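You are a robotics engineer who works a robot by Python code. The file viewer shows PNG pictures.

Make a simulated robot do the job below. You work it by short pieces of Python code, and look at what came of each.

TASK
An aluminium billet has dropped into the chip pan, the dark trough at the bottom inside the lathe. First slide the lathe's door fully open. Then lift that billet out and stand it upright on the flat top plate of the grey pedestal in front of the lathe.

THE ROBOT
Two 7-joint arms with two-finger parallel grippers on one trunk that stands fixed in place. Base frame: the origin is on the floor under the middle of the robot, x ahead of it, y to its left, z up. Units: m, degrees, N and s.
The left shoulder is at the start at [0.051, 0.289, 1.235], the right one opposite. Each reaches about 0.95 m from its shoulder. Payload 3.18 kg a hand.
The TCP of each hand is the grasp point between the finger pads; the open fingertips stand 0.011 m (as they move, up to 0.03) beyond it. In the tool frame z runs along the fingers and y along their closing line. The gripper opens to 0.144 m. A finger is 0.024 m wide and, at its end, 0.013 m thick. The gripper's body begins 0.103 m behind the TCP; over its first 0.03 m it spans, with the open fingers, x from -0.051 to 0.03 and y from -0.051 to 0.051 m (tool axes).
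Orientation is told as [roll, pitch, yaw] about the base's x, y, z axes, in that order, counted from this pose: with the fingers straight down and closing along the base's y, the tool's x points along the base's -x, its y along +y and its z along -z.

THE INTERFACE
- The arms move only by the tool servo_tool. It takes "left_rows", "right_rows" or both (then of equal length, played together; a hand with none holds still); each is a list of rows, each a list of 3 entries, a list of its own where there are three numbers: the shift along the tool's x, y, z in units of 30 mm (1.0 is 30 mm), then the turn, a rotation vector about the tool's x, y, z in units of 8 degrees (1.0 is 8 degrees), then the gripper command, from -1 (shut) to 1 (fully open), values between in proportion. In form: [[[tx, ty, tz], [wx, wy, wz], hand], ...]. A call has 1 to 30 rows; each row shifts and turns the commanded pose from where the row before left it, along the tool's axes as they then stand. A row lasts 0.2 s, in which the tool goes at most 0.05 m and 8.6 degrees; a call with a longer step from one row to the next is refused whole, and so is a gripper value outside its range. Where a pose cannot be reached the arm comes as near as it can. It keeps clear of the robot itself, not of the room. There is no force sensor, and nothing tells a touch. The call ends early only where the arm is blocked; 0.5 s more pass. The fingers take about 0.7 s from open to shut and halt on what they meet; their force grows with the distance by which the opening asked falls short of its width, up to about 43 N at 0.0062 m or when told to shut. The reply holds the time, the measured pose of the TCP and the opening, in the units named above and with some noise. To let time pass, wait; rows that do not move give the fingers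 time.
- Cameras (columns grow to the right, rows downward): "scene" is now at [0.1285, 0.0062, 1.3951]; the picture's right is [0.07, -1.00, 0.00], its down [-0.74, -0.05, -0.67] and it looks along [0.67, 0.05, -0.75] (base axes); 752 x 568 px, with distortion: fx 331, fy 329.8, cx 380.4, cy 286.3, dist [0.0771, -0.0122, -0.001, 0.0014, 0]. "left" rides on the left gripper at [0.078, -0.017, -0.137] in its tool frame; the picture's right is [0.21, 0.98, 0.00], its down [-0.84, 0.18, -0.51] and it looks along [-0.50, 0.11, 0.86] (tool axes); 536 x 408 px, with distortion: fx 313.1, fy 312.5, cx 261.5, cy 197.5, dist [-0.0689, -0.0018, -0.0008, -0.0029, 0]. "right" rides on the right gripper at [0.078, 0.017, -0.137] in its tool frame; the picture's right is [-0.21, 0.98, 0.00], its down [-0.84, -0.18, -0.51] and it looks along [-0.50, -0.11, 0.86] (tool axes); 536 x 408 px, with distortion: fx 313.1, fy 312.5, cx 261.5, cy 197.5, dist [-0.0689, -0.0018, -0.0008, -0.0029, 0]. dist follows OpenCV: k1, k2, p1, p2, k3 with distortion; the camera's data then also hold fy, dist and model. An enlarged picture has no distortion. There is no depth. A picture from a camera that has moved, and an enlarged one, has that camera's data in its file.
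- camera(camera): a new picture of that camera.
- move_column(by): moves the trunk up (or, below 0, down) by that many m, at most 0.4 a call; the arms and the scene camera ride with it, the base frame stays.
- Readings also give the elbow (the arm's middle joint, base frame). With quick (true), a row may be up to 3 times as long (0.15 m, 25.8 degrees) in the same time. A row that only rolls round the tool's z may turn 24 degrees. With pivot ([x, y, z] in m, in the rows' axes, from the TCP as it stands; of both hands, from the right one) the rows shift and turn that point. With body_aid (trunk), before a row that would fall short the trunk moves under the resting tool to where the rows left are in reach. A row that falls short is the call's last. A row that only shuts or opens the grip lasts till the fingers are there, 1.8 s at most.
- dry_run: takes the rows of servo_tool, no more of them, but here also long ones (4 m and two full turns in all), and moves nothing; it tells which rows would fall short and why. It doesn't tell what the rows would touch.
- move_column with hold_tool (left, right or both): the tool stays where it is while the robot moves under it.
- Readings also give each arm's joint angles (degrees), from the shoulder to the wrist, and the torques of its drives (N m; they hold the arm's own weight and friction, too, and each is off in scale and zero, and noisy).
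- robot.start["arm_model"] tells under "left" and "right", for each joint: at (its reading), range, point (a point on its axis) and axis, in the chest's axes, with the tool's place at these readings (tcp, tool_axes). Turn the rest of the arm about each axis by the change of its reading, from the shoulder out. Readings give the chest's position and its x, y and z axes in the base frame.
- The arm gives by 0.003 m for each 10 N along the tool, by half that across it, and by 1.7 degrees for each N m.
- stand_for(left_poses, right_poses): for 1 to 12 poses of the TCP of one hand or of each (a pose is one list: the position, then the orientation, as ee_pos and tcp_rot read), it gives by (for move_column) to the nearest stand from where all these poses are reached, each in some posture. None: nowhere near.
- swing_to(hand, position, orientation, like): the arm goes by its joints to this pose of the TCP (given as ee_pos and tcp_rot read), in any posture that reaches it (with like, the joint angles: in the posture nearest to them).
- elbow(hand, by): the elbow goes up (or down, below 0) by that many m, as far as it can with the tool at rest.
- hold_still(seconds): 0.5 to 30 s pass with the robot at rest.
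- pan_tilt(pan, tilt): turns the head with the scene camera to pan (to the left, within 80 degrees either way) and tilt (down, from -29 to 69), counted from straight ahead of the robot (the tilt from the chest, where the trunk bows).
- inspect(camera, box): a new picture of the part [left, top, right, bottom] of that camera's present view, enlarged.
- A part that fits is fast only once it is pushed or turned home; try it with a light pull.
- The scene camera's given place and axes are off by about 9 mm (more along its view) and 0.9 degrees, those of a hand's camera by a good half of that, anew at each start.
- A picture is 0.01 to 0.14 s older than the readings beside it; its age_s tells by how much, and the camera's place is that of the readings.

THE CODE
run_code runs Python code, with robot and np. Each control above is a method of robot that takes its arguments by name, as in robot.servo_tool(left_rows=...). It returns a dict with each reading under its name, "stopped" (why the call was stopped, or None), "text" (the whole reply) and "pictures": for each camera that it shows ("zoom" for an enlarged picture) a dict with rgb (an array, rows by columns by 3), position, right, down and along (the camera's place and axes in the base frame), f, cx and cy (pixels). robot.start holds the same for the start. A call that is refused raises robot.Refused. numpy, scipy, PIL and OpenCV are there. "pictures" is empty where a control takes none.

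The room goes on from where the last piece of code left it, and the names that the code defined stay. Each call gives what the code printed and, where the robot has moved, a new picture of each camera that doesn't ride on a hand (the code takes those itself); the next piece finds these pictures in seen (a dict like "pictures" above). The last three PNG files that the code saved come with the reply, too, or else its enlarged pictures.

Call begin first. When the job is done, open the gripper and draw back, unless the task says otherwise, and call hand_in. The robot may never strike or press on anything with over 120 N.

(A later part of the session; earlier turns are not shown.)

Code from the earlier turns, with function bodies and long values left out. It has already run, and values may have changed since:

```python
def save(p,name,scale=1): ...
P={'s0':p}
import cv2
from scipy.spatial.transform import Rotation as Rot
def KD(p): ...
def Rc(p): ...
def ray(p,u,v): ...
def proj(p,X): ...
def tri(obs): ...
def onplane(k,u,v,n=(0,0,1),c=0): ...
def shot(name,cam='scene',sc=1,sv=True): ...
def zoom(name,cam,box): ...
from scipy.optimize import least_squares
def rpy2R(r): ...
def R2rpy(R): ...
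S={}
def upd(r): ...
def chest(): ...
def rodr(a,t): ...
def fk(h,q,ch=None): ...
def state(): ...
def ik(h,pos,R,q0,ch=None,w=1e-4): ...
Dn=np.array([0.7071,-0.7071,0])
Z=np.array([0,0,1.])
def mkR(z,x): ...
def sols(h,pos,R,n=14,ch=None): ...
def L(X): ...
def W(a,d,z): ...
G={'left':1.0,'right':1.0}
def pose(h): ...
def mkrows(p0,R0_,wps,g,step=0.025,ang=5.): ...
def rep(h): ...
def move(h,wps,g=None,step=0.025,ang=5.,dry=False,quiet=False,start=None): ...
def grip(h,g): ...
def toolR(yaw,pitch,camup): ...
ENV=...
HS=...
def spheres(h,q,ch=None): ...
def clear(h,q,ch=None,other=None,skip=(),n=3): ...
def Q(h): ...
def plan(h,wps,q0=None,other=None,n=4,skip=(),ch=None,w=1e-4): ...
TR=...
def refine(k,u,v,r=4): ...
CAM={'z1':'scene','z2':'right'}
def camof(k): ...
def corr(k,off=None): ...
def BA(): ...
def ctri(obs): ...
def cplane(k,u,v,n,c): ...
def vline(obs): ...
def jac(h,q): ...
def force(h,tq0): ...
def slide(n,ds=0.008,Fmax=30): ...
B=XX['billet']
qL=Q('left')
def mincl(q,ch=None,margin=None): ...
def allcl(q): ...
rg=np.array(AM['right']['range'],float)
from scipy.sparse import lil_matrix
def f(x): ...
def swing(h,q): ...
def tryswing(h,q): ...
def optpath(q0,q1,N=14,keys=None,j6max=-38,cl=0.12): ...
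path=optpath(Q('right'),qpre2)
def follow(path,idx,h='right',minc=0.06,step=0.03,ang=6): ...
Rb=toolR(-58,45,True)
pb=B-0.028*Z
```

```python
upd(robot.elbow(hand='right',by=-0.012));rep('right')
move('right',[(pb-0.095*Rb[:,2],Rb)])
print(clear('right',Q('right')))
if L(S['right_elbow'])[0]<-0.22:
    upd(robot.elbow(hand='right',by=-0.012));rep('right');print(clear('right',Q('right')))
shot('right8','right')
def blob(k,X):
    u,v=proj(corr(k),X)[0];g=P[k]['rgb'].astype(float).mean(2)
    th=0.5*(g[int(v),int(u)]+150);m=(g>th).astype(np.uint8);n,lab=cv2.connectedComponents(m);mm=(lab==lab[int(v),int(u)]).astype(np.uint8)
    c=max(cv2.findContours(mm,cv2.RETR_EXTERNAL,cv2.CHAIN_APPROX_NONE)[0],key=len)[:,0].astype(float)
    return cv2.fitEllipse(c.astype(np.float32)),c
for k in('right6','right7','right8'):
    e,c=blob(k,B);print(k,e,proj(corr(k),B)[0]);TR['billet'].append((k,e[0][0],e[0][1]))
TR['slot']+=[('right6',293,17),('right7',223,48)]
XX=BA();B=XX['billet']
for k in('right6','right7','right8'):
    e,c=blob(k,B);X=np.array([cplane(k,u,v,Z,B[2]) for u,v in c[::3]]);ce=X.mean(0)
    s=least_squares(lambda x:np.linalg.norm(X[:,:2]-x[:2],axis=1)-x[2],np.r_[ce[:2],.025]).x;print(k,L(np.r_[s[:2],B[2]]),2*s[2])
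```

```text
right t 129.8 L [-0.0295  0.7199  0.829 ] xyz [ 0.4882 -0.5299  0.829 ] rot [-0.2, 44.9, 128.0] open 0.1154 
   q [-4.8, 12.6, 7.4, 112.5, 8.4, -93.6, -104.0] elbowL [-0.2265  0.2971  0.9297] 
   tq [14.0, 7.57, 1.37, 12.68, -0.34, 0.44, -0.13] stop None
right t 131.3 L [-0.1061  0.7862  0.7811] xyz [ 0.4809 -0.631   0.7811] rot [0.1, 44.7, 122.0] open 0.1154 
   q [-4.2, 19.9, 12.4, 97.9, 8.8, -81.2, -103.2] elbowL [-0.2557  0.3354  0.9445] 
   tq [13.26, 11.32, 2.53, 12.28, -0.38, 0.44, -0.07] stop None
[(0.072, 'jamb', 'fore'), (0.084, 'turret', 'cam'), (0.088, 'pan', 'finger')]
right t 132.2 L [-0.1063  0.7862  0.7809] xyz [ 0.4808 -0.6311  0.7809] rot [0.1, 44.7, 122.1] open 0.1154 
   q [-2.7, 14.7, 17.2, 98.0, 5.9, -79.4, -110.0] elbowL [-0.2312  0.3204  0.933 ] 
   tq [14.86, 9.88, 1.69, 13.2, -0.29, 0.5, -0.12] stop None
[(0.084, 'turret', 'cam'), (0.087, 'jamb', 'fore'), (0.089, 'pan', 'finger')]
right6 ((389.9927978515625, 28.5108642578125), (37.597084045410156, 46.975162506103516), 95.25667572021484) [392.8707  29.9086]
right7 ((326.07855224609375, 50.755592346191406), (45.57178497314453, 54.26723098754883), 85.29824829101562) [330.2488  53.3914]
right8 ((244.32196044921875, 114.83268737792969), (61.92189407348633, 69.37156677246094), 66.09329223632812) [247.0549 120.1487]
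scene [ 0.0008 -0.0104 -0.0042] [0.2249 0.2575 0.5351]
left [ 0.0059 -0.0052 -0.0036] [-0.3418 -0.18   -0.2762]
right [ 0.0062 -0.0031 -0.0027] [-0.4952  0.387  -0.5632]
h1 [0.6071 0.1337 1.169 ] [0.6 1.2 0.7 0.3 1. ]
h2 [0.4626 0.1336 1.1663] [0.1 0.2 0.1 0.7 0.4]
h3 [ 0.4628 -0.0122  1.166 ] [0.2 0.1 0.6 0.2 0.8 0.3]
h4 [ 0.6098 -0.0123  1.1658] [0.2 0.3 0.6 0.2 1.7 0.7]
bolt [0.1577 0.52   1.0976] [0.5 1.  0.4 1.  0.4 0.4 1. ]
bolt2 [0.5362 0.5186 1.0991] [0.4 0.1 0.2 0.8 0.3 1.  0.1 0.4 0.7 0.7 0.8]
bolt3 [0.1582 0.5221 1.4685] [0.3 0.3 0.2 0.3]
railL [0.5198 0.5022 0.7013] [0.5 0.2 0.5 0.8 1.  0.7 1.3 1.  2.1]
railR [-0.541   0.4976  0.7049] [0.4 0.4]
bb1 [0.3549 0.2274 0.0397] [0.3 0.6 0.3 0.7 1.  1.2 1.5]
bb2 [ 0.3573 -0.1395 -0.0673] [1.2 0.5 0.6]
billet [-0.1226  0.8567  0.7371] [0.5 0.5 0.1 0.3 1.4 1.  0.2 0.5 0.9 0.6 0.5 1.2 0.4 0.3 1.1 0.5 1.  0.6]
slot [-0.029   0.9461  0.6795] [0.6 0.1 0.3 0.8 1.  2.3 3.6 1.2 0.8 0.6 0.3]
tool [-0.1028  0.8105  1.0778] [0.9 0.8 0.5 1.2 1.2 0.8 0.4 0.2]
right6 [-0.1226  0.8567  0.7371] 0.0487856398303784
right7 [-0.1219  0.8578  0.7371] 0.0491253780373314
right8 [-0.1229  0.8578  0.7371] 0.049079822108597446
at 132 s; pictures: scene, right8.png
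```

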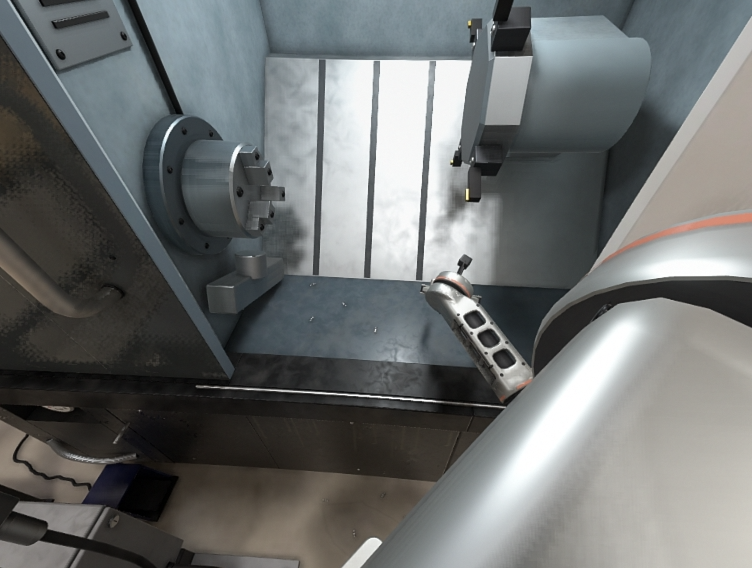

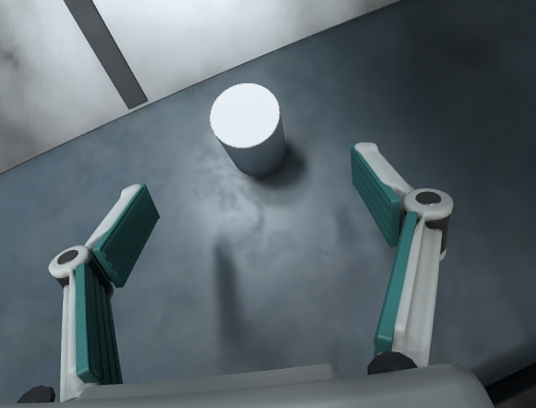

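```python
pb=W(-0.1228,0.8575,0.711)
move('right',[(pb-0.04*Rb[:,2],Rb)],step=0.02);print(clear('right',Q('right')))
if L(S['right_elbow'])[0]<-0.22:
    upd(robot.elbow(hand='right',by=-0.01));rep('right');print(clear('right',Q('right')))
move('right',[(pb,Rb)],step=0.012);print(clear('right',Q('right')))
shot('right9','right')
e,c=blob('right9',B);X=np.array([cplane('right9',u,v,Z,B[2]) for u,v in c[::3]])
s=least_squares(lambda x:np.linalg.norm(X[:,:2]-x[:2],axis=1)-x[2],np.r_[X.mean(0)[:2],.025]).x;print(L(np.r_[s[:2],B[2]]),2*s[2])
print(proj(corr('right9'),[pose('right')[0]]))
```

```text
right t 133.6 L [-0.1179  0.8325  0.739 ] xyz [ 0.5053 -0.672   0.739 ] rot [0.0, 45.4, 121.9] open 0.1154 
   q [1.7, 19.5, 14.7, 83.3, 3.1, -68.3, -109.2] elbowL [-0.2348  0.3618  0.9459] 
   tq [15.88, 11.69, 1.6, 12.4, -0.15, 0.52, -0.16] stop None
[(0.048, 'pan', 'finger'), (0.068, 'jamb', 'fore'), (0.117, 'turret', 'hand')]
right t 134.4 L [-0.1174  0.8327  0.7388] xyz [ 0.5058 -0.6718  0.7388] rot [0.0, 45.3, 122.0] open 0.1154 
   q [3.2, 14.9, 20.0, 83.2, 0.3, -66.5, -115.8] elbowL [-0.209   0.3482  0.9381] 
   tq [17.39, 10.37, 1.67, 12.92, -0.24, 0.57, -0.14] stop None
[(0.047, 'pan', 'finger'), (0.081, 'jamb', 'fore'), (0.118, 'turret', 'hand')]
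right t 135.7 L [-0.124   0.8558  0.7099] xyz [ 0.5175 -0.6928  0.7099] rot [0.0, 45.4, 121.9] open 0.1154 
   q [6.4, 17.8, 18.1, 73.0, -2.0, -59.4, -114.8] elbowL [-0.2071  0.3714  0.9451] 
   tq [18.81, 11.94, 1.12, 12.62, -0.14, 0.54, -0.1] stop None
[(0.019, 'pan', 'finger'), (0.075, 'jamb', 'fore'), (0.113, 'back', 'finger')]
[-0.1225  0.8569  0.7371] 0.04925538890911108
[[248.1332 197.6107]]
at 136 s; pictures: scene, right9.png
```

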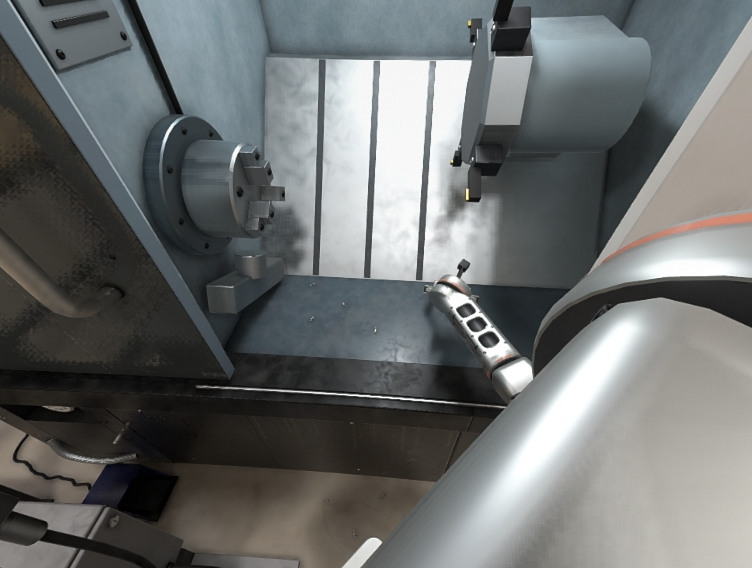

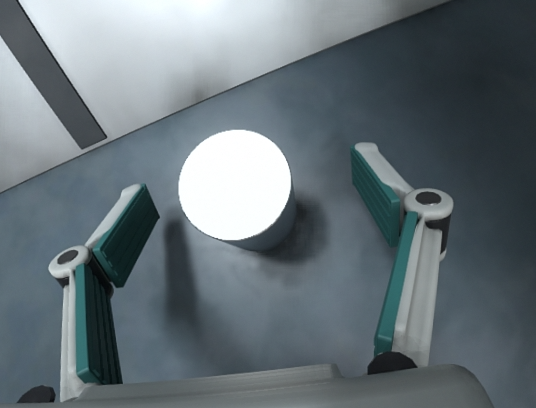

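```python
def nudge(h,dv,n=2,g=None):
    p,R=pose(h);d=R.T@np.array(dv,float)
    if g is not None: G[h]=g
    return upd(robot.servo_tool(**{h+'_rows':[[list(map(float,d/0.03/n)),[0,0,0],float(G[h])]]*n}))
nudge('right',W(0.0015,0.001,0.0))
grip('right',-0.12)
shot('right10','right')
grip('right',-1)
pg,Rg=pose('right');tqg=np.array(S['right_joint torques'])
shot('right11','right')
nudge('right',[0,0,0.03],n=4);rep('right')
shot('right12','right')
for k in('right11','right12'):
    print(blob(k,B+(0.03*Z if k=='right12' else 0))[0])
```

```text
right t 137.3 L [-0.1229  0.8563  0.71  ] xyz [ 0.5186 -0.6924  0.71  ] rot [0.1, 45.0, 122.0] open 0.0631 
   q [6.9, 17.8, 18.0, 72.6, -1.8, -59.7, -114.9] elbowL [-0.2061  0.3726  0.9488] 
   tq [18.93, 11.19, 1.28, 13.06, -0.17, 0.4, -0.1] stop None
right t 138.2 L [-0.1228  0.8564  0.71  ] xyz [ 0.5187 -0.6924  0.71  ] rot [0.2, 44.9, 122.1] open 0.0504 
   q [6.9, 17.8, 18.0, 72.6, -1.8, -59.8, -114.9] elbowL [-0.2039  0.3763  0.9488] 
   tq [18.08, 11.74, 1.47, 12.96, -0.19, 0.48, -0.05] stop None
right t 139.5 L [-0.1208  0.8561  0.74  ] xyz [ 0.5199 -0.6908  0.74  ] rot [0.2, 44.8, 122.2] open 0.0504 
   q [6.4, 17.8, 19.2, 78.2, 1.7, -65.4, -116.3] elbowL [-0.2056  0.3743  0.9458] 
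   tq [20.4, 13.04, 1.81, 16.02, -0.46, 0.64, -0.1] stop None
((236.5570831298828, 184.9107208251953), (107.47364807128906, 113.92962646484375), 53.47792434692383)
((236.53721618652344, 184.92088317871094), (107.63519287109375, 114.13794708251953), 54.88214111328125)
at 140 s; pictures: scene, right10.png, right11.png, right12.png
```

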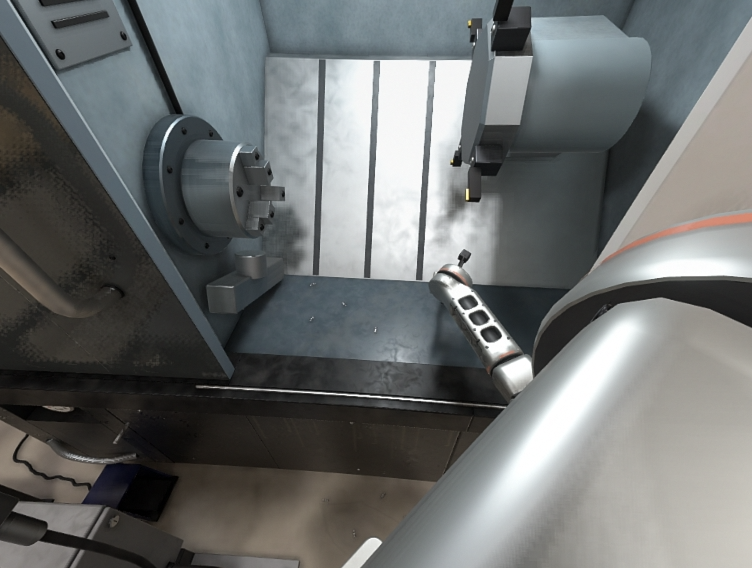

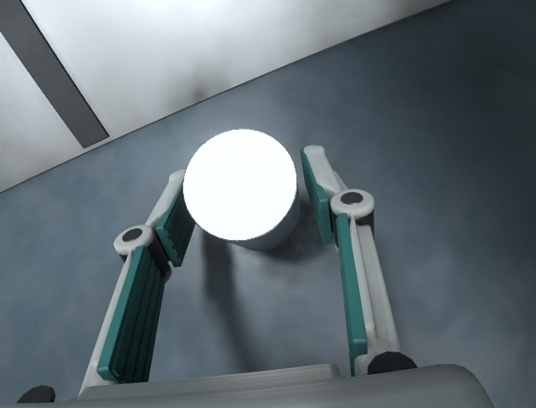

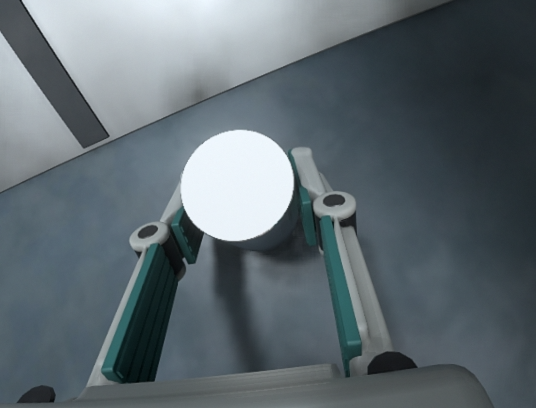

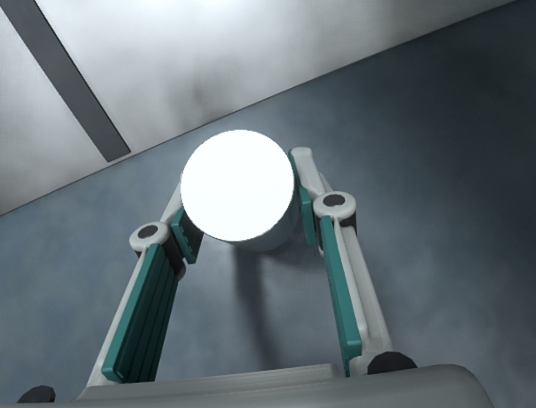

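```python
upT=Rg.T@Z   # billet axis in tool frame
print(upT)
HS[4:]=[((0,.04,-.085),.018),((0,-.04,-.085),.018),((0,.048,-.04),.018),((0,-.048,-.04),.018),((0,.035,.015),.016),((0,-.035,.015),.016),(tuple(-0.01*upT),.042),((-0.04,0,-0.16),.035)]
qa,e=ik('right',W(-0.03,0.72,0.83),toolR(-50,45,True),Q('right'));print(qa,e)
for yaw in (50,65,80):
    qb,e=ik('right',W(0.53,0.065,1.29),toolR(yaw,45,True),[95,-10,-80,90,88,-70,-125]);print(yaw,qb,e,allcl(qb).min(),clear('right',qb,other=qL))
qb,e=ik('right',W(0.53,0.065,1.29),toolR(65,45,True),[95,-10,-80,90,88,-70,-125])
N=18
keys=np.array([qa,[0,15,-20,130,15,-110,-115],[30,18,-55,128,45,-115,-105],[70,8,-75,115,75,-95,-105],qb]);tt=np.linspace(0,len(keys)-1,N+1);path=np.array([np.interp(tt,np.arange(len(keys)),keys[:,j]) for j in range(7)]).T
def f(x):
    Pq=np.vstack([qa,x.reshape(-1,7),qb]);r=[]
    for i in range(1,N):
        R=fk('right',Pq[i])[1]
        r.append(np.r_[np.maximum(0.115-allcl(Pq[i]),0)*6,np.radians(Pq[i+1]-2*Pq[i]+Pq[i-1])*np.array([2,2,2,2,1,1,.5]),np.radians(Pq[i+1]-Pq[i-1])*0.15,(R@upT)[:2]*5])
    return np.concatenate(r)
m=len(allcl(qa))+16;sp=lil_matrix(((N-1)*m,(N-1)*7))
for i in range(N-1): sp[i*m:(i+1)*m,max(0,i-1)*7:min(N-1,i+2)*7]=1
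hi=rg[:,1]-8;hi[5]=-40;lo=rg[:,0]+8;lo[5]=-135
s=least_squares(f,np.clip(path[1:-1],lo+.1,hi-.1).ravel(),jac_sparsity=sp,bounds=(np.tile(lo,N-1),np.tile(hi,N-1)),max_nfev=50,x_scale=57.)
path2=np.vstack([qa,s.x.reshape(-1,7),qb])
for q in path2:
    a=fk('right',q);print(np.round(q),np.round(L(a[0]),2),'tilt',round(np.degrees(np.arccos((a[1]@upT)[2])),1),'el',np.round(L(a[2][3]),2),round(allcl(q).min(),3),clear('right',q,other=qL,n=2))
```

```text
[ 0.7059  0.0025 -0.7083]
[  -3.3694    3.0936   15.2041  112.9128    3.5617  -87.0941 -119.0166] 3.917816148737901e-06
50 [112.8838 -19.499  -78.8124  80.4253  97.5235 -83.0227 -98.2701] 3.9150073131196345e-06 0.06799912870941663 [(0.068, 'ped', 'finger'), (0.099, 'head', 'upper'), (0.128, 'pend', 'finger')]
65 [ 106.1932  -16.0632  -74.7895   80.8435   99.1938  -77.9152 -119.6144] 2.713478747312413e-06 0.067998713074269 [(0.068, 'ped', 'finger'), (0.119, 'head', 'upper'), (0.128, 'pend', 'finger')]
80 [  99.6922  -15.4084  -69.3549   76.9446  105.8113  -77.9306 -142.5436] 5.169906603039636e-06 0.06799824732152152 [(0.068, 'ped', 'finger'), (0.128, 'pend', 'finger'), (0.131, 'head', 'upper')]
[  -3.    3.   15.  113.    4.  -87. -119.] [-0.03  0.72  0.83] tilt nan el [-0.18  0.26  0.92] 0.065 [(0.065, 'turret', 'cam'), (0.103, 'pan', 'finger')]
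[  -5.    5.    6.  120.   10.  -92. -122.] [0.04 0.68 0.86] tilt nan el [-0.19  0.26  0.92] 0.106 [(0.106, 'turret', 'cam'), (0.135, 'pan', 'finger')]
[  -5.    8.   -1.  127.   17.  -98. -124.] [0.1  0.63 0.89] tilt nan el [-0.2   0.27  0.92] 0.113 [(0.113, 'chuck', 'finger'), (0.144, 'base', 'finger')]
[  -3.   10.   -8.  132.   24. -103. -125.] [0.14 0.58 0.92] tilt nan el [-0.2   0.29  0.92] 0.105 [(0.105, 'chuck', 'finger'), (0.159, 'base', 'finger')]
[   0.   13.  -13.  135.   33. -108. -127.] [0.18 0.54 0.95] tilt nan el [-0.2   0.31  0.93] 0.113 [(0.113, 'chuck', 'finger'), (0.171, 'jamb', 'elbow')]
[   5.   15.  -18.  136.   43. -112. -128.] [0.21 0.51 0.97] tilt nan el [-0.18  0.34  0.93] 0.129 [(0.129, 'chuck', 'finger'), (0.147, 'jamb', 'elbow')]
[  12.   17.  -22.  136.   53. -115. -127.] [0.24 0.48 1.  ] tilt nan el [-0.16  0.38  0.95] 0.126 [(0.126, 'jamb', 'elbow'), (0.149, 'chuck', 'finger')]
[  20.   19.  -25.  135.   64. -118. -126.] [0.27 0.45 1.03] tilt nan el [-0.14  0.41  0.96] 0.114 [(0.114, 'jamb', 'elbow'), (0.14, 'door', 'finger')]
[  28.   20.  -28.  134.   75. -120. -125.] [0.29 0.43 1.06] tilt nan el [-0.11  0.45  0.99] 0.115 [(0.115, 'jamb', 'elbow'), (0.129, 'door', 'finger')]
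[  37.   21.  -31.  131.   85. -121. -123.] [0.31 0.42 1.1 ] tilt nan el [-0.09  0.48  1.02] 0.122 [(0.122, 'door', 'finger'), (0.124, 'jamb', 'upper')]
[  47.   21.  -33.  128.   94. -122. -121.] [0.32 0.4  1.14] tilt nan el [-0.06  0.51  1.07] 0.114 [(0.114, 'door', 'finger'), (0.117, 'pend', 'finger')]
[  56.   20.  -36.  124.  100. -121. -120.] [0.34 0.39 1.18] tilt nan el [-0.03  0.53  1.11] 0.111 [(0.111, 'pend', 'finger'), (0.112, 'door', 'finger')]
[  66.   18.  -39.  119.  105. -119. -120.] [0.36 0.37 1.23] tilt nan el [-0.    0.54  1.16] 0.114 [(0.114, 'pend', 'finger'), (0.117, 'door', 'finger')]
[  74.   15.  -43.  113.  107. -115. -120.] [0.38 0.33 1.27] tilt nan el [0.03 0.54 1.21] 0.123 [(0.123, 'pend', 'finger'), (0.126, 'handle', 'finger')]
[  83.   10.  -48.  107.  108. -111. -120.] [0.41 0.29 1.3 ] tilt nan el [0.06 0.52 1.26] 0.129 [(0.129, 'handle', 'finger'), (0.142, 'pend', 'finger')]
[  90.    5.  -53.  100.  108. -105. -121.] [0.44 0.24 1.33] tilt nan el [0.09 0.5  1.3 ] 0.128 [(0.128, 'ped', 'finger'), (0.149, 'handle', 'finger')]
[  97.   -2.  -59.   94.  106.  -97. -121.] [0.47 0.19 1.34] tilt nan el [0.11 0.47 1.34] 0.116 [(0.116, 'ped', 'finger'), (0.156, 'head', 'upper')]
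[ 102.   -9.  -66.   87.  103.  -88. -121.] [0.5  0.12 1.33] tilt nan el [0.13 0.42 1.37] 0.103 [(0.103, 'ped', 'finger'), (0.139, 'head', 'upper')]
[ 106.  -16.  -75.   81.   99.  -78. -120.] [0.53 0.06 1.29] tilt nan el [0.15 0.38 1.39] 0.068 [(0.068, 'ped', 'finger'), (0.119, 'head', 'upper')]
at 140 s; pictures: none, as the robot has not moved
```

```python
print([round(float(np.degrees(np.linalg.norm((fk('right',q)[1]@upT)[:2]))),1) for q in path2])
p,R=pose('right')
move('right',[(p+np.array([0,0,0.03])-0.03*Dn,R)],step=0.02,quiet=True)
follow(path2,range(0,9),step=0.025,ang=5,minc=0.05)
robot.pan_tilt(pan=0,tilt=35)
shot('right13','right')
print(blob('right13',pose('right')[0]+0.027*Z)[0])
```

```text
[0.2, 0.1, 0.0, 0.1, 0.1, 0.0, 0.0, 0.0, 0.0, 0.0, 0.0, 0.0, 0.0, 0.0, 0.0, 0.0, 0.0, 0.2, 0.2]
0 142.7 [  -3.    2.   15.  113.    3.  -87. -119.] dz 0.001 [  -3.    2.   15.  113.    3.  -87. -119.] dev 1.0 err 0.003 [-0.18  0.26  0.92] [(0.065, 'turret', 'cam'), (0.103, 'pan', 'finger')] 0.0504 None
1 144.1 [  -5.    2.    8.  121.    8.  -90. -126.] dz 0.001 [  -5.    2.    8.  121.    8.  -90. -126.] dev 4.0 err 0.002 [-0.18  0.25  0.92] [(0.108, 'turret', 'cam'), (0.135, 'pan', 'finger')] 0.0504 None
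2 145.5 [  -5.    1.    3.  127.   14.  -95. -133.] dz 0.005 [  -5.    1.    3.  127.   14.  -95. -133.] dev 9.0 err 0.001 [-0.18  0.24  0.92] [(0.115, 'chuck', 'finger'), (0.144, 'base', 'finger')] 0.0504 None
3 146.7 [  -5.    0.   -2.  132.   21. -101. -136.] dz 0.004 [  -5.    0.   -2.  132.   21. -101. -136.] dev 11.0 err 0.002 [-0.17  0.24  0.92] [(0.109, 'chuck', 'finger'), (0.161, 'base', 'finger')] 0.0504 None
4 147.9 [  -2.   -1.   -6.  135.   28. -107. -142.] dz 0.009 [  -2.   -1.   -6.  135.   28. -107. -142.] dev 15.0 err 0.002 [-0.15  0.24  0.92] [(0.112, 'chuck', 'finger'), (0.184, 'base', 'finger')] 0.0504 None
5 149.1 [   1.   -2.   -8.  136.   37. -113. -146.] dz 0.011 [   1.   -2.   -8.  136.   37. -113. -146.] dev 18.0 err 0.002 [-0.13  0.25  0.92] [(0.126, 'chuck', 'finger'), (0.183, 'door', 'finger')] 0.0504 None
6 151.7 [   6.   -5.   -9.  136.   47. -122. -148.] dz 0.016 [  11.   15.  -20.  136.   53. -116. -130.] dev 2.0 err 0.001 [-0.16  0.37  0.94] [(0.139, 'jamb', 'elbow'), (0.146, 'chuck', 'finger')] 0.0504 None
7 152.7 [  17.   13.  -22.  135.   63. -122. -130.] dz 0.012 [  17.   13.  -22.  135.   63. -122. -130.] dev 5.0 err 0.002 [-0.13  0.39  0.95] [(0.138, 'door', 'finger'), (0.144, 'jamb', 'elbow')] 0.0504 None
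8 154.6 [  24.   12.  -22.  133.   76. -128. -129.] dz 0.02 [  27.   18.  -26.  133.   75. -122. -126.] dev 2.0 err 0.002 [-0.11  0.44  0.99] [(0.125, 'jamb', 'elbow'), (0.127, 'door', 'finger')] 0.0504 None
((236.7098846435547, 184.8579864501953), (107.32379913330078, 114.1860580444336), 55.718753814697266)
at 156 s; pictures: scene, right13.png
```

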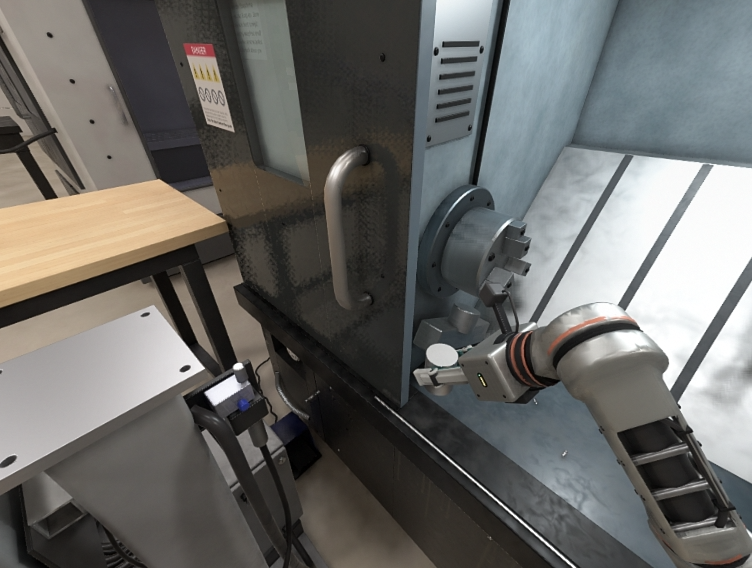

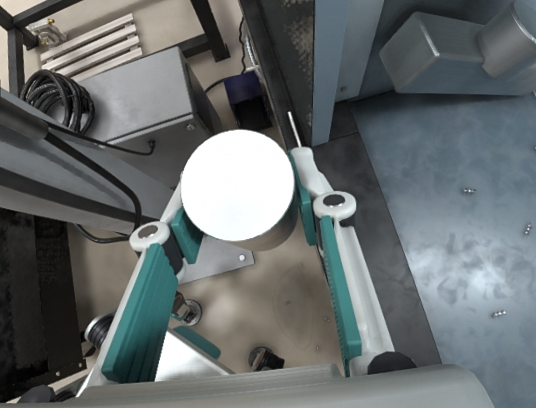

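```python
ok=follow(path2,range(9,16),step=0.025,ang=5,minc=0.06)
robot.pan_tilt(pan=15,tilt=25)
shot('s13',sv=False);u,v=proj(corr('s13'),pose('right')[0])[0]
zoom('z5','scene',[int(u-80),int(v-60),int(u+80),int(v+60)]);CAM['z5']='scene'
pz5,Rz5=pose('right');rep('right')
shot('right14','right')
```

```text
9 157.0 [  35.   17.  -28.  132.   85. -126. -123.] dz 0.009 [  35.   17.  -28.  132.   85. -126. -123.] dev 5.0 err 0.002 [-0.07  0.47  1.02] [(0.123, 'door', 'finger'), (0.136, 'pend', 'finger')] 0.0504 None
10 158.9 [  44.   16.  -29.  128.   95. -128. -121.] dz 0.019 [  47.   21.  -33.  128.   94. -122. -122.] dev 0.0 err 0.002 [-0.05  0.51  1.07] [(0.113, 'door', 'finger'), (0.116, 'pend', 'finger')] 0.0504 None
11 159.9 [  56.   19.  -35.  124.  100. -122. -120.] dz 0.004 [  56.   19.  -35.  124.  100. -122. -120.] dev 2.0 err 0.003 [-0.03  0.53  1.11] [(0.11, 'door', 'finger'), (0.111, 'pend', 'finger')] 0.0504 None
12 162.0 [  63.   16.  -36.  120.  106. -123. -119.] dz 0.016 [  66.   19.  -40.  119.  105. -116. -120.] dev 2.0 err 0.002 [-0.01  0.55  1.16] [(0.114, 'pend', 'finger'), (0.117, 'door', 'finger')] 0.0504 None
13 163.3 [  74.   14.  -43.  113.  108. -117. -119.] dz 0.004 [  74.   14.  -43.  113.  108. -117. -119.] dev 1.0 err 0.001 [0.03 0.54 1.2 ] [(0.121, 'pend', 'finger'), (0.126, 'handle', 'finger')] 0.0504 None
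14 165.4 [  80.    7.  -44.  107.  109. -117. -118.] dz 0.02 [  82.   10.  -48.  107.  108. -110. -120.] dev 1.0 err 0.002 [0.06 0.52 1.26] [(0.127, 'handle', 'finger'), (0.139, 'pend', 'finger')] 0.0504 None
15 166.4 [  88.    3.  -51.  101.  107. -109. -119.] dz 0.013 [  88.    3.  -51.  101.  107. -109. -119.] dev 4.0 err 0.002 [0.1  0.49 1.29] [(0.128, 'ped', 'finger'), (0.15, 'handle', 'finger')] 0.0504 None
right t 166.4 L [0.4372 0.243  1.3266] xyz [0.481  0.1373 1.3266] rot [0.1, 44.8, -115.5] open 0.0504 
   q [87.8, 2.9, -50.6, 100.8, 107.3, -109.2, -118.8] elbowL [0.0955 0.4931 1.2905] 
   tq [34.09, 2.92, 7.17, 0.83, -0.34, 0.79, -0.01] stop None
at 168 s; pictures: scene, z5.png, right14.png
```

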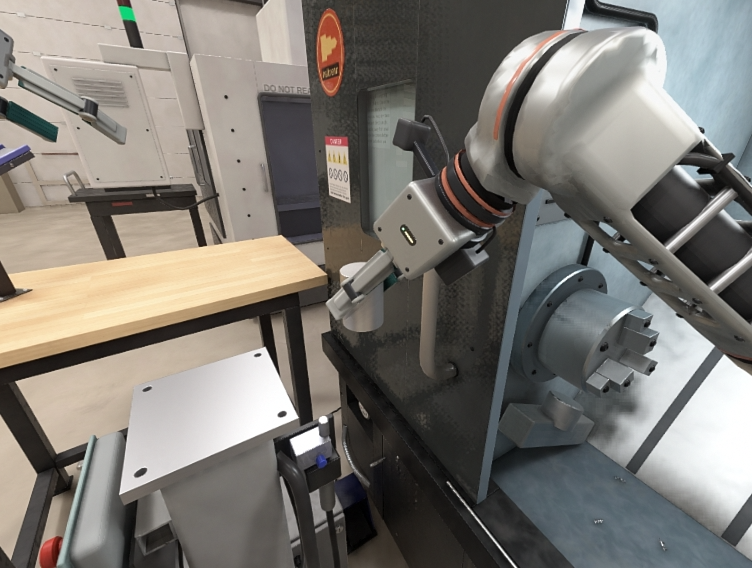

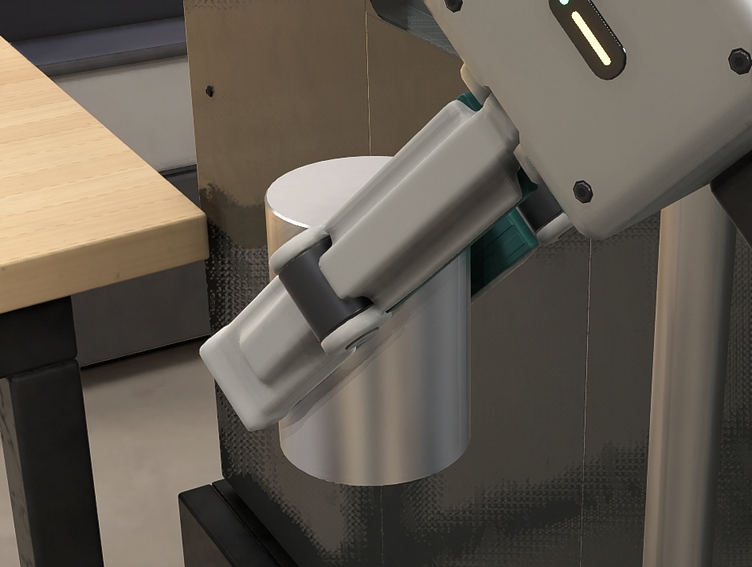

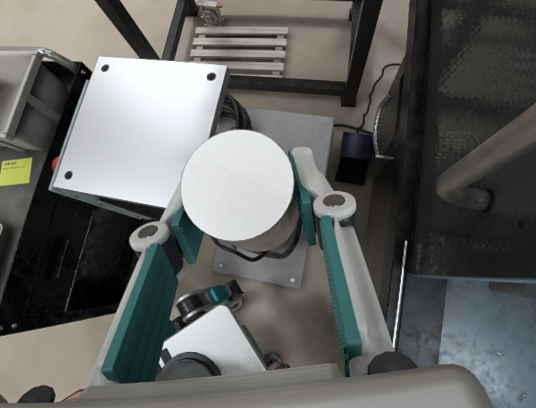

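```python
def ring(c,r=0.0252): th=np.linspace(0,2*np.pi,73);return c+r*np.stack([np.cos(th),np.sin(th),0*th],1)
cz=corr('z5')
for dz in (0.027,-0.040,-0.043,-0.046):
    uv=proj(cz,ring(pz5+dz*Z));print(dz,'u',uv[:,0].min().round(),uv[:,0].max().round(),'v',uv[:,1].min().round(),uv[:,1].max().round())
TR['h1'].append(('right14',)+refine('right14',211,76));TR['h4'].append(('right14',)+refine('right14',104,68));TR['h3'].append(('right14',)+refine('right14',68,175))
for h,(u,v) in dict(h1=(257,353),h2=(282,413),h3=(140,471),h4=(146,388)).items(): TR[h].append(('s13',)+refine('s13',u,v))
follow(path2,range(16,19),step=0.025,ang=5,minc=0.04)
robot.pan_tilt(pan=40,tilt=30)
shot('right15','right');rep('right')
```

```text
0.027 u 269.0 476.0 v 152.0 228.0
-0.04 u 284.0 476.0 v 378.0 476.0
-0.043 u 285.0 476.0 v 388.0 486.0
-0.046 u 285.0 476.0 v 397.0 497.0
16 169.8 [  90.   -6.  -52.   94.  103. -108. -119.] dz 0.04 [  96.   -2.  -59.   94.  105.  -98. -121.] dev 1.0 err 0.001 [0.12 0.47 1.34] [(0.117, 'ped', 'finger'), (0.157, 'head', 'upper')] 0.0504 None
17 171.9 [  97.  -11.  -61.   88.  100.  -95. -119.] dz 0.027 [ 102.   -9.  -66.   87.  103.  -89. -121.] dev 1.0 err 0.001 [0.14 0.43 1.37] [(0.111, 'ped', 'finger'), (0.14, 'head', 'upper')] 0.0504 None
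18 174.0 [ 101.  -17.  -69.   81.   97.  -86. -119.] dz 0.028 [ 106.  -16.  -74.   81.  100.  -79. -120.] dev 1.0 err 0.008 [0.15 0.38 1.39] [(0.08, 'ped', 'finger'), (0.121, 'head', 'upper')] 0.0504 None
right t 174.0 L [0.5283 0.0698 1.3024] xyz [0.4229 0.3242 1.3024] rot [-0.1, 44.9, -114.9] open 0.0504 
   q [105.7, -15.5, -73.5, 81.3, 99.5, -79.3, -119.7] elbowL [0.1546 0.3828 1.3921] 
   tq [30.23, 7.55, 7.65, -2.92, -0.39, 0.8, -0.14] stop None
at 175 s; pictures: scene, right15.png
```

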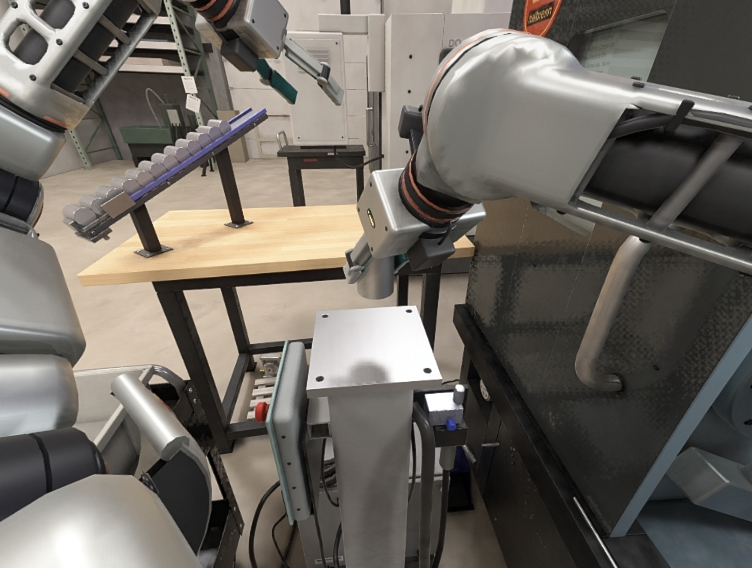

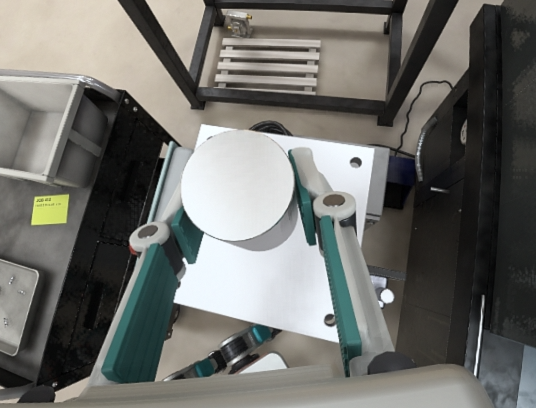

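```python
print(S['chest position'],S['chest axes'],fk('right',Q('right'))[0],S['right_ee_pos'])
TR['h1'].append(('right15',356,161.5));TR['h2'].append(('right15',330,319.5))
XX=BA();pc=np.mean([XX[h] for h in('h1','h2','h3','h4')],0);print('plate',L(pc))
Rp=Rot.from_euler('z',65+58,degrees=True).as_matrix()@Rg
print(R2rpy(Rp))
tgt=W(0.533,0.063,1.23)
move('right',[(tgt,Rp)],dry=True)
move('right',[(tgt,Rp)],step=0.015)
print(clear('right',Q('right'),other=Q('left'),skip=('ped',)))
shot('s14',sv=False);u,v=proj(corr('s14'),pose('right')[0]-0.03*Z)[0]
zoom('z6','scene',[int(u-80),int(v-60),int(u+80),int(v+60)]);CAM['z6']='scene'
shot('right16','right')
```

```text
[0.0308, -0.0, 1.2914] [[1.0, 0.0, -0.0036], [0.0, 1.0, -0.0001], [0.0036, 0.0001, 1.0]] [0.423  0.3232 1.3021] [0.4229, 0.3242, 1.3024]
scene [ 0.0003 -0.0106 -0.0044] [0.2152 0.268  0.5251]
left [ 0.006  -0.0049 -0.0041] [-0.3411 -0.1755 -0.3116]
right [ 0.0066 -0.0028 -0.0021] [-0.4726  0.3842 -0.6106]
h1 [0.608  0.1334 1.169 ] [0.7 1.  0.6 0.3 1.2 0.5 1.  0.3]
h2 [0.4629 0.1333 1.1663] [0.1 0.1 0.1 0.6 0.5 0.1 0.1]
h3 [ 0.4628 -0.0126  1.1663] [0.1 0.1 0.7 0.2 0.7 0.3 0.3 0.1]
h4 [ 0.6095 -0.0128  1.1662] [0.4 0.3 0.8 0.3 1.7 0.6 1.  0.4]
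bolt [0.1579 0.5195 1.098 ] [0.5 1.  0.5 0.9 0.5 0.5 1. ]
bolt2 [0.5362 0.5182 1.0994] [0.4 0.1 0.3 0.6 0.4 1.  0.2 0.3 0.7 0.7 0.9]
bolt3 [0.1584 0.5215 1.4686] [0.2 0.3 0.  0.4]
railL [0.5196 0.5017 0.7019] [0.5 0.2 0.5 0.8 1.  0.7 1.2 1.  2.1]
railR [-0.5386  0.4972  0.708 ] [0.4 0.4]
bb1 [0.3549 0.2273 0.0389] [0.4 0.6 0.3 0.7 1.  1.3 1.4]
bb2 [ 0.3569 -0.1382 -0.0607] [1.2 0.4 0.6]
billet [-0.1225  0.8562  0.7373] [0.6 0.4 0.1 0.2 0.8 0.7 0.3 0.5 0.9 0.7 0.5 1.2 0.5 0.4 1.2 0.5 0.9 0.8]
slot [-0.029   0.9461  0.6791] [0.6 0.2 0.4 0.8 1.  2.4 3.2 1.3 0.9 0.6 0.2]
tool [-0.1023  0.8101  1.0781] [0.9 0.8 0.5 1.2 1.4 0.8 0.4 0.2]
plate [0.5358 0.0603 1.167 ]
[   0.2   44.9 -114.9]
every row is in reach
right t 176.8 L [0.531  0.0635 1.2279] xyz [0.4204 0.3306 1.2279] rot [-0.1, 45.0, -115.4] open 0.0504 
   q [99.3, -15.8, -79.7, 85.6, 89.9, -74.6, -116.0] elbowL [0.1607 0.3881 1.3509] 
   tq [29.59, 5.22, 8.08, -1.89, -0.55, 0.7, -0.01] stop None
[(0.065, 'pend', 'finger'), (0.132, 'head', 'upper'), (0.204, 'other upper', 'hand')]
at 177 s; pictures: scene, z6.png, right16.png
```

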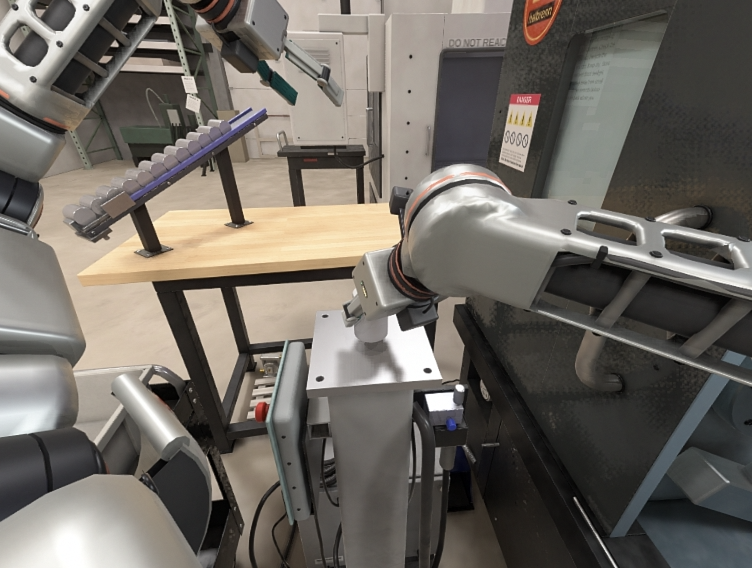

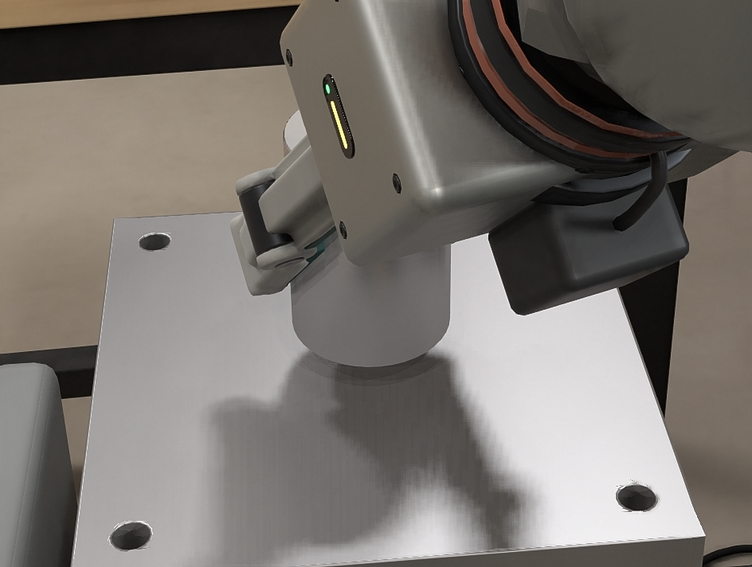

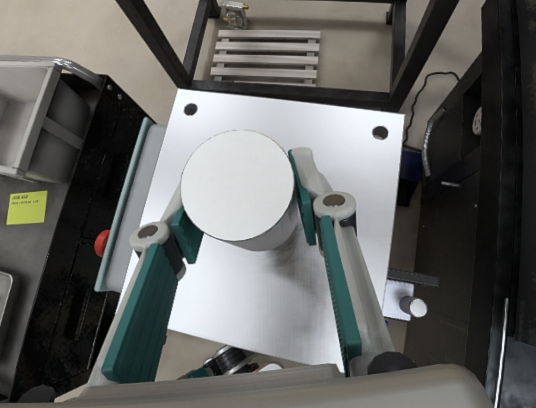

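```python
nudge('right',W(0.002,-0.001,-0.008),n=3);tq1=np.array(S['right_joint torques']);rep('right')
zc=pose('right')[0][2]
for i in range(8):
    nudge('right',[0,0,-0.0025],n=2);zc-=0.0025
    p,_=pose('right');F=force('right',tq1)
    print(round(zc,4),L(p),np.round(F,1),S['right_tcp_rot'],S['right_opening'])
    if p[2]-zc>0.003 or F[2]<-7: break
zoom('z7','scene',[int(u-80),int(v-60),int(u+80),int(v+60)]);CAM['z7']='scene'
shot('right17','right')
```

```text
right t 178.5 L [0.5317 0.062  1.2189] xyz [0.4198 0.3321 1.2189] rot [-0.1, 45.0, -115.4] open 0.0504 
   q [98.6, -15.9, -80.4, 85.8, 88.9, -74.1, -115.8] elbowL [0.1593 0.3846 1.3488] 
   tq [29.53, 5.95, 8.07, -1.31, -0.52, 0.74, -0.03] stop None
1.2164 [0.5329 0.0618 1.2173] [ 3.7 -1.8 -0.4] [-0.2, 45.0, -115.4] 0.0504
1.2139 [0.5333 0.0628 1.2141] [ 0.3 -0.5 -0.5] [-0.1, 45.0, -115.4] 0.0504
1.2114 [0.5332 0.0628 1.2127] [ 0.2 -0.8 -0.3] [-0.2, 45.0, -115.4] 0.0504
1.2089 [0.5326 0.0626 1.2112] [-0.9 -0.8 -4. ] [0.2, 45.1, -115.3] 0.0504
1.2064 [0.5323 0.0626 1.2112] [-4.6  0.  -8. ] [0.1, 45.0, -115.1] 0.0504
at 182 s; pictures: scene, z7.png, right17.png
```

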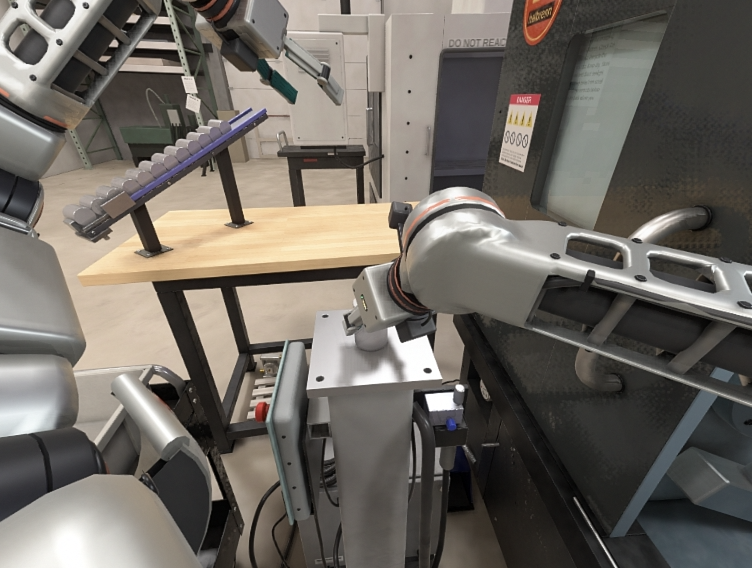

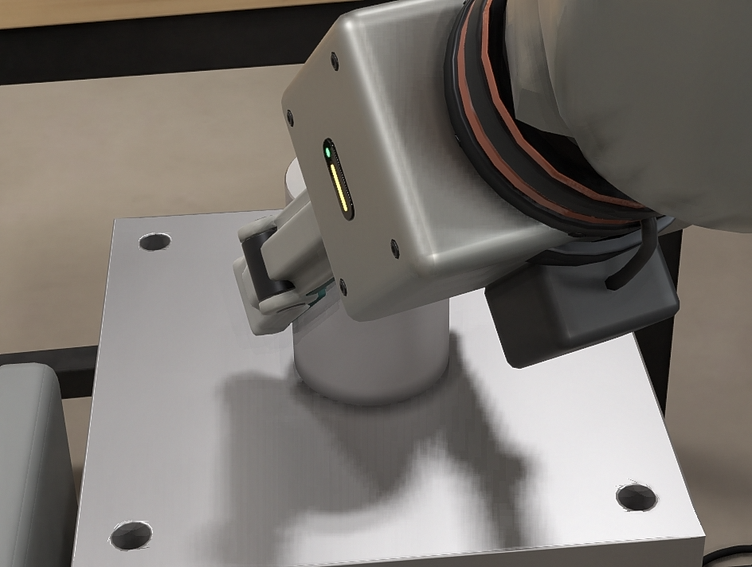

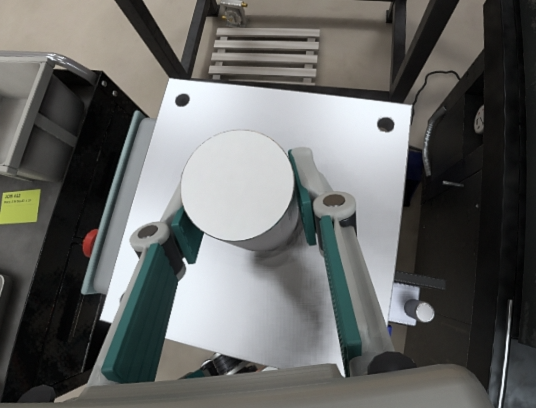

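```python
nudge('right',[0,0,0.002],n=2)
upd(robot.servo_tool(right_rows=[[[0,0,0],[0,0,0],g] for g in (-0.4,-0.3,-0.25,-0.2,-0.1,0.0,0.2,0.4,0.6,0.6,0.6)]));G['right']=0.6
rep('right');shot('right18','right')
p,R=pose('right')
move('right',[(p-0.06*R[:,2],R),(p-0.11*R[:,2]+0.02*Z+0.02*Dn,R)],step=0.015)
print(clear('right',Q('right'),other=Q('left')))
shot('right19','right')
```

```text
right t 185.9 L [0.532  0.0621 1.2085] xyz [0.4201 0.3323 1.2085] rot [0.3, 45.0, -115.0] open 0.1147 
   q [97.7, -15.8, -81.3, 86.2, 87.5, -73.5, -115.6] elbowL [0.1594 0.3898 1.341 ] 
   tq [28.08, 4.83, 6.92, -1.02, -0.19, 0.47, -0.02] stop None
right t 189.0 L [0.4588 0.1092 1.306 ] xyz [0.4016 0.2472 1.306 ] rot [0.3, 45.0, -115.0] open 0.1147 
   q [107.2, -4.0, -72.9, 98.3, 102.3, -81.8, -111.9] elbowL [0.1123 0.4425 1.3988] 
   tq [28.29, 5.88, 6.84, -4.15, -0.18, 0.42, -0.11] stop None
[(0.084, 'ped', 'finger'), (0.119, 'head', 'hand'), (0.144, 'pend', 'finger')]
at 189 s; pictures: scene, right18.png, right19.png
```

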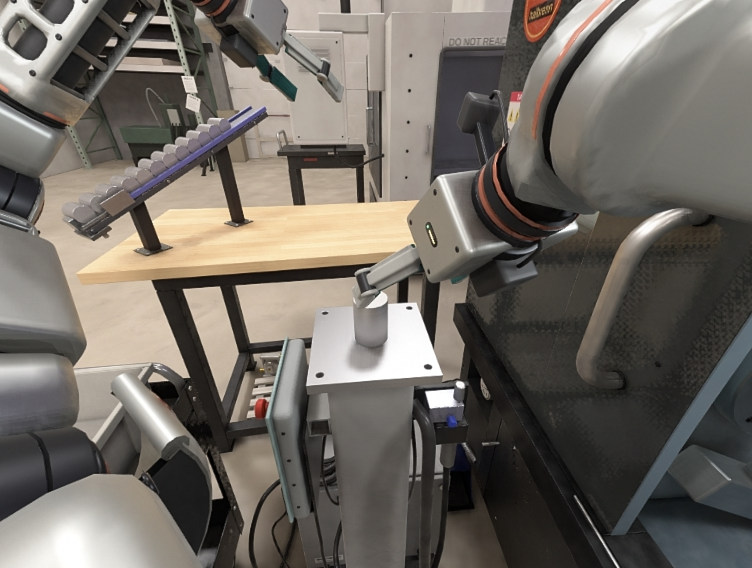

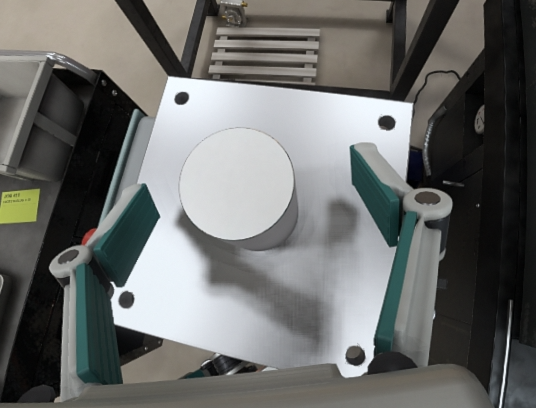

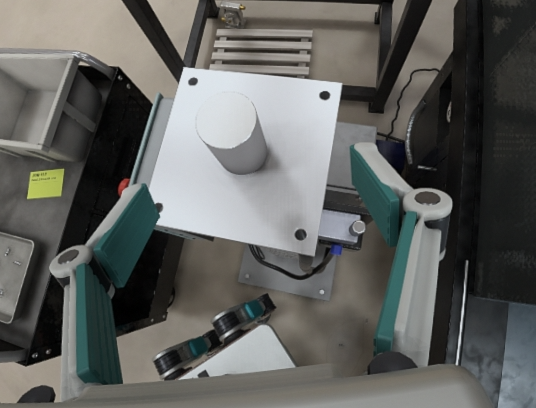

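```python
q=plan('right',[(W(0.38,0.24,1.37),toolR(50,42,True))],other=Q('left'),n=3)
move('right',[(W(0.38,0.24,1.37),toolR(50,42,True))],step=0.02)
print(clear('right',Q('right'),other=Q('left')))
upd(robot.hold_still(seconds=2))
shot('s15',sv=False);u,v=proj(corr('s15'),pc+0.03*Z)[0]
zoom('z8','scene',[int(u-80),int(v-60),int(u+80),int(v+60)]);CAM['z8']='scene'
robot.pan_tilt(pan=0,tilt=45);shot('s16',sv=False)
for k in('s11','s13','s15','s16'):
    u,v=proj(corr(k),W(0.506,0.519,1.098))[0];uu,vv=refine(k,u,v);print(k,round(u),round(v),L(cplane(k,uu,vv,Dn,0.519)))
u,v=proj(corr('s16'),W(0.48,0.5,1.0))[0]
zoom('z9','scene',[int(u-120),int(v-90),int(u+120),int(v+90)]);CAM['z9']='scene'
print(proj(corr('z9'),[W(0.1579+0.3475,0.5195,1.098)]))
```

```text
[ 110.    3.  -72.  104.  104.  -84. -106.] 0.0 el [0.08 0.47 1.42] [(0.106, 'head', 'hand'), (0.106, 'ped', 'finger'), (0.165, 'pend', 'finger')]
[ 113.   10.  -72.  109.  107.  -86. -102.] 0.0 el [0.04 0.5  1.43] [(0.103, 'head', 'hand'), (0.135, 'ped', 'finger'), (0.187, 'pend', 'finger')]
[115.  17. -71. 112. 110. -88. -99.] 0.0 el [0.   0.52 1.45] [(0.108, 'head', 'hand'), (0.165, 'turret', 'elbow'), (0.166, 'jamb', 'upper')]
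-
right t 191.5 L [0.3809 0.2385 1.371 ] xyz [0.438  0.1007 1.371 ] rot [0.0, 47.8, -130.0] open 0.1152 
   q [115.0, 16.2, -70.8, 111.9, 110.3, -88.2, -99.5] elbowL [0.0061 0.5182 1.4416] 
   tq [26.8, 5.49, 5.67, -5.92, -0.25, 0.25, -0.03] stop None
[(0.109, 'head', 'hand'), (0.167, 'jamb', 'upper'), (0.167, 'turret', 'elbow')]
s11 231 362 [0.5077 0.519  1.0979]
s13 472 350 [0.5075 0.519  1.0987]
s15 658 365 [0.5078 0.519  1.0981]
s16 383 209 [0.5075 0.519  1.0989]
[[371.243  132.2825]]
at 195 s; pictures: scene, z8.png, z9.png
```

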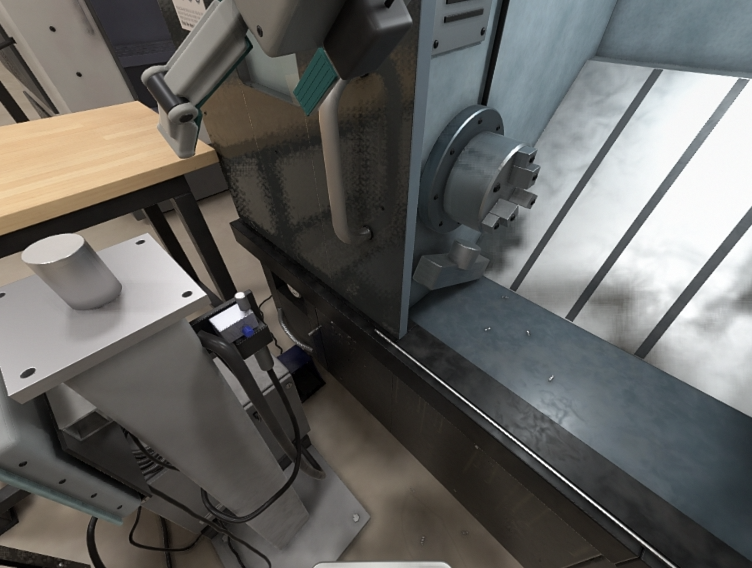

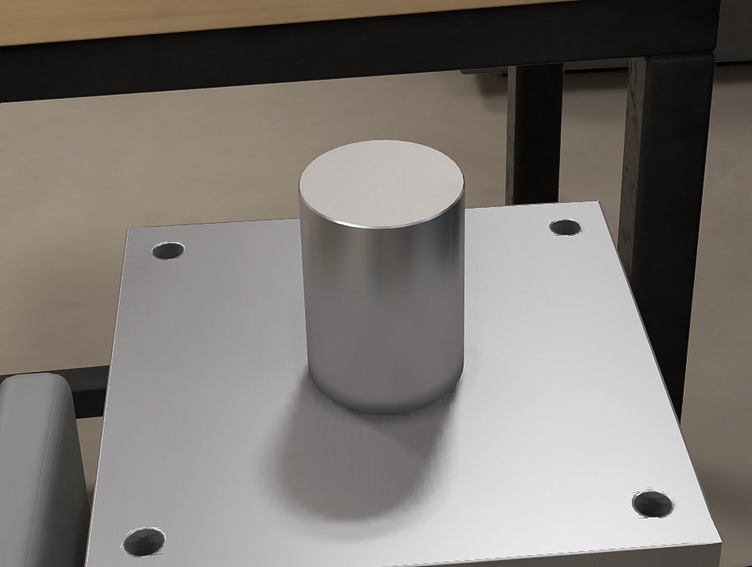

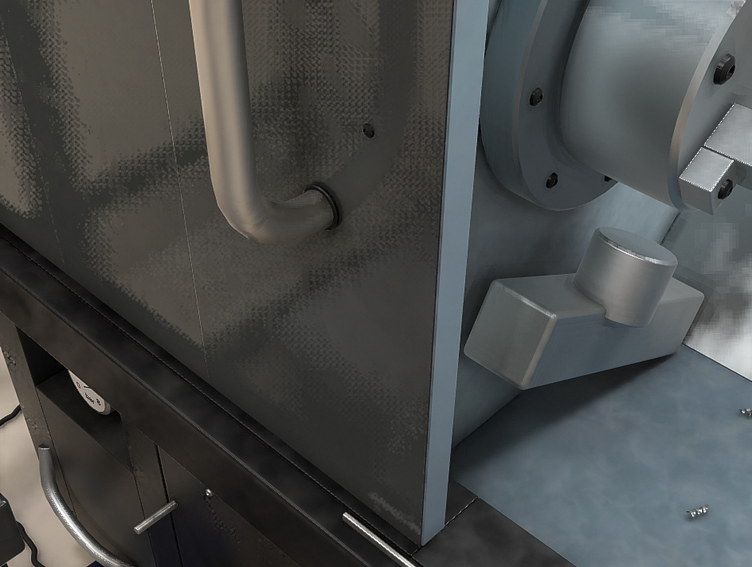

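Request:
hand_in()

```text
Handed in.
```

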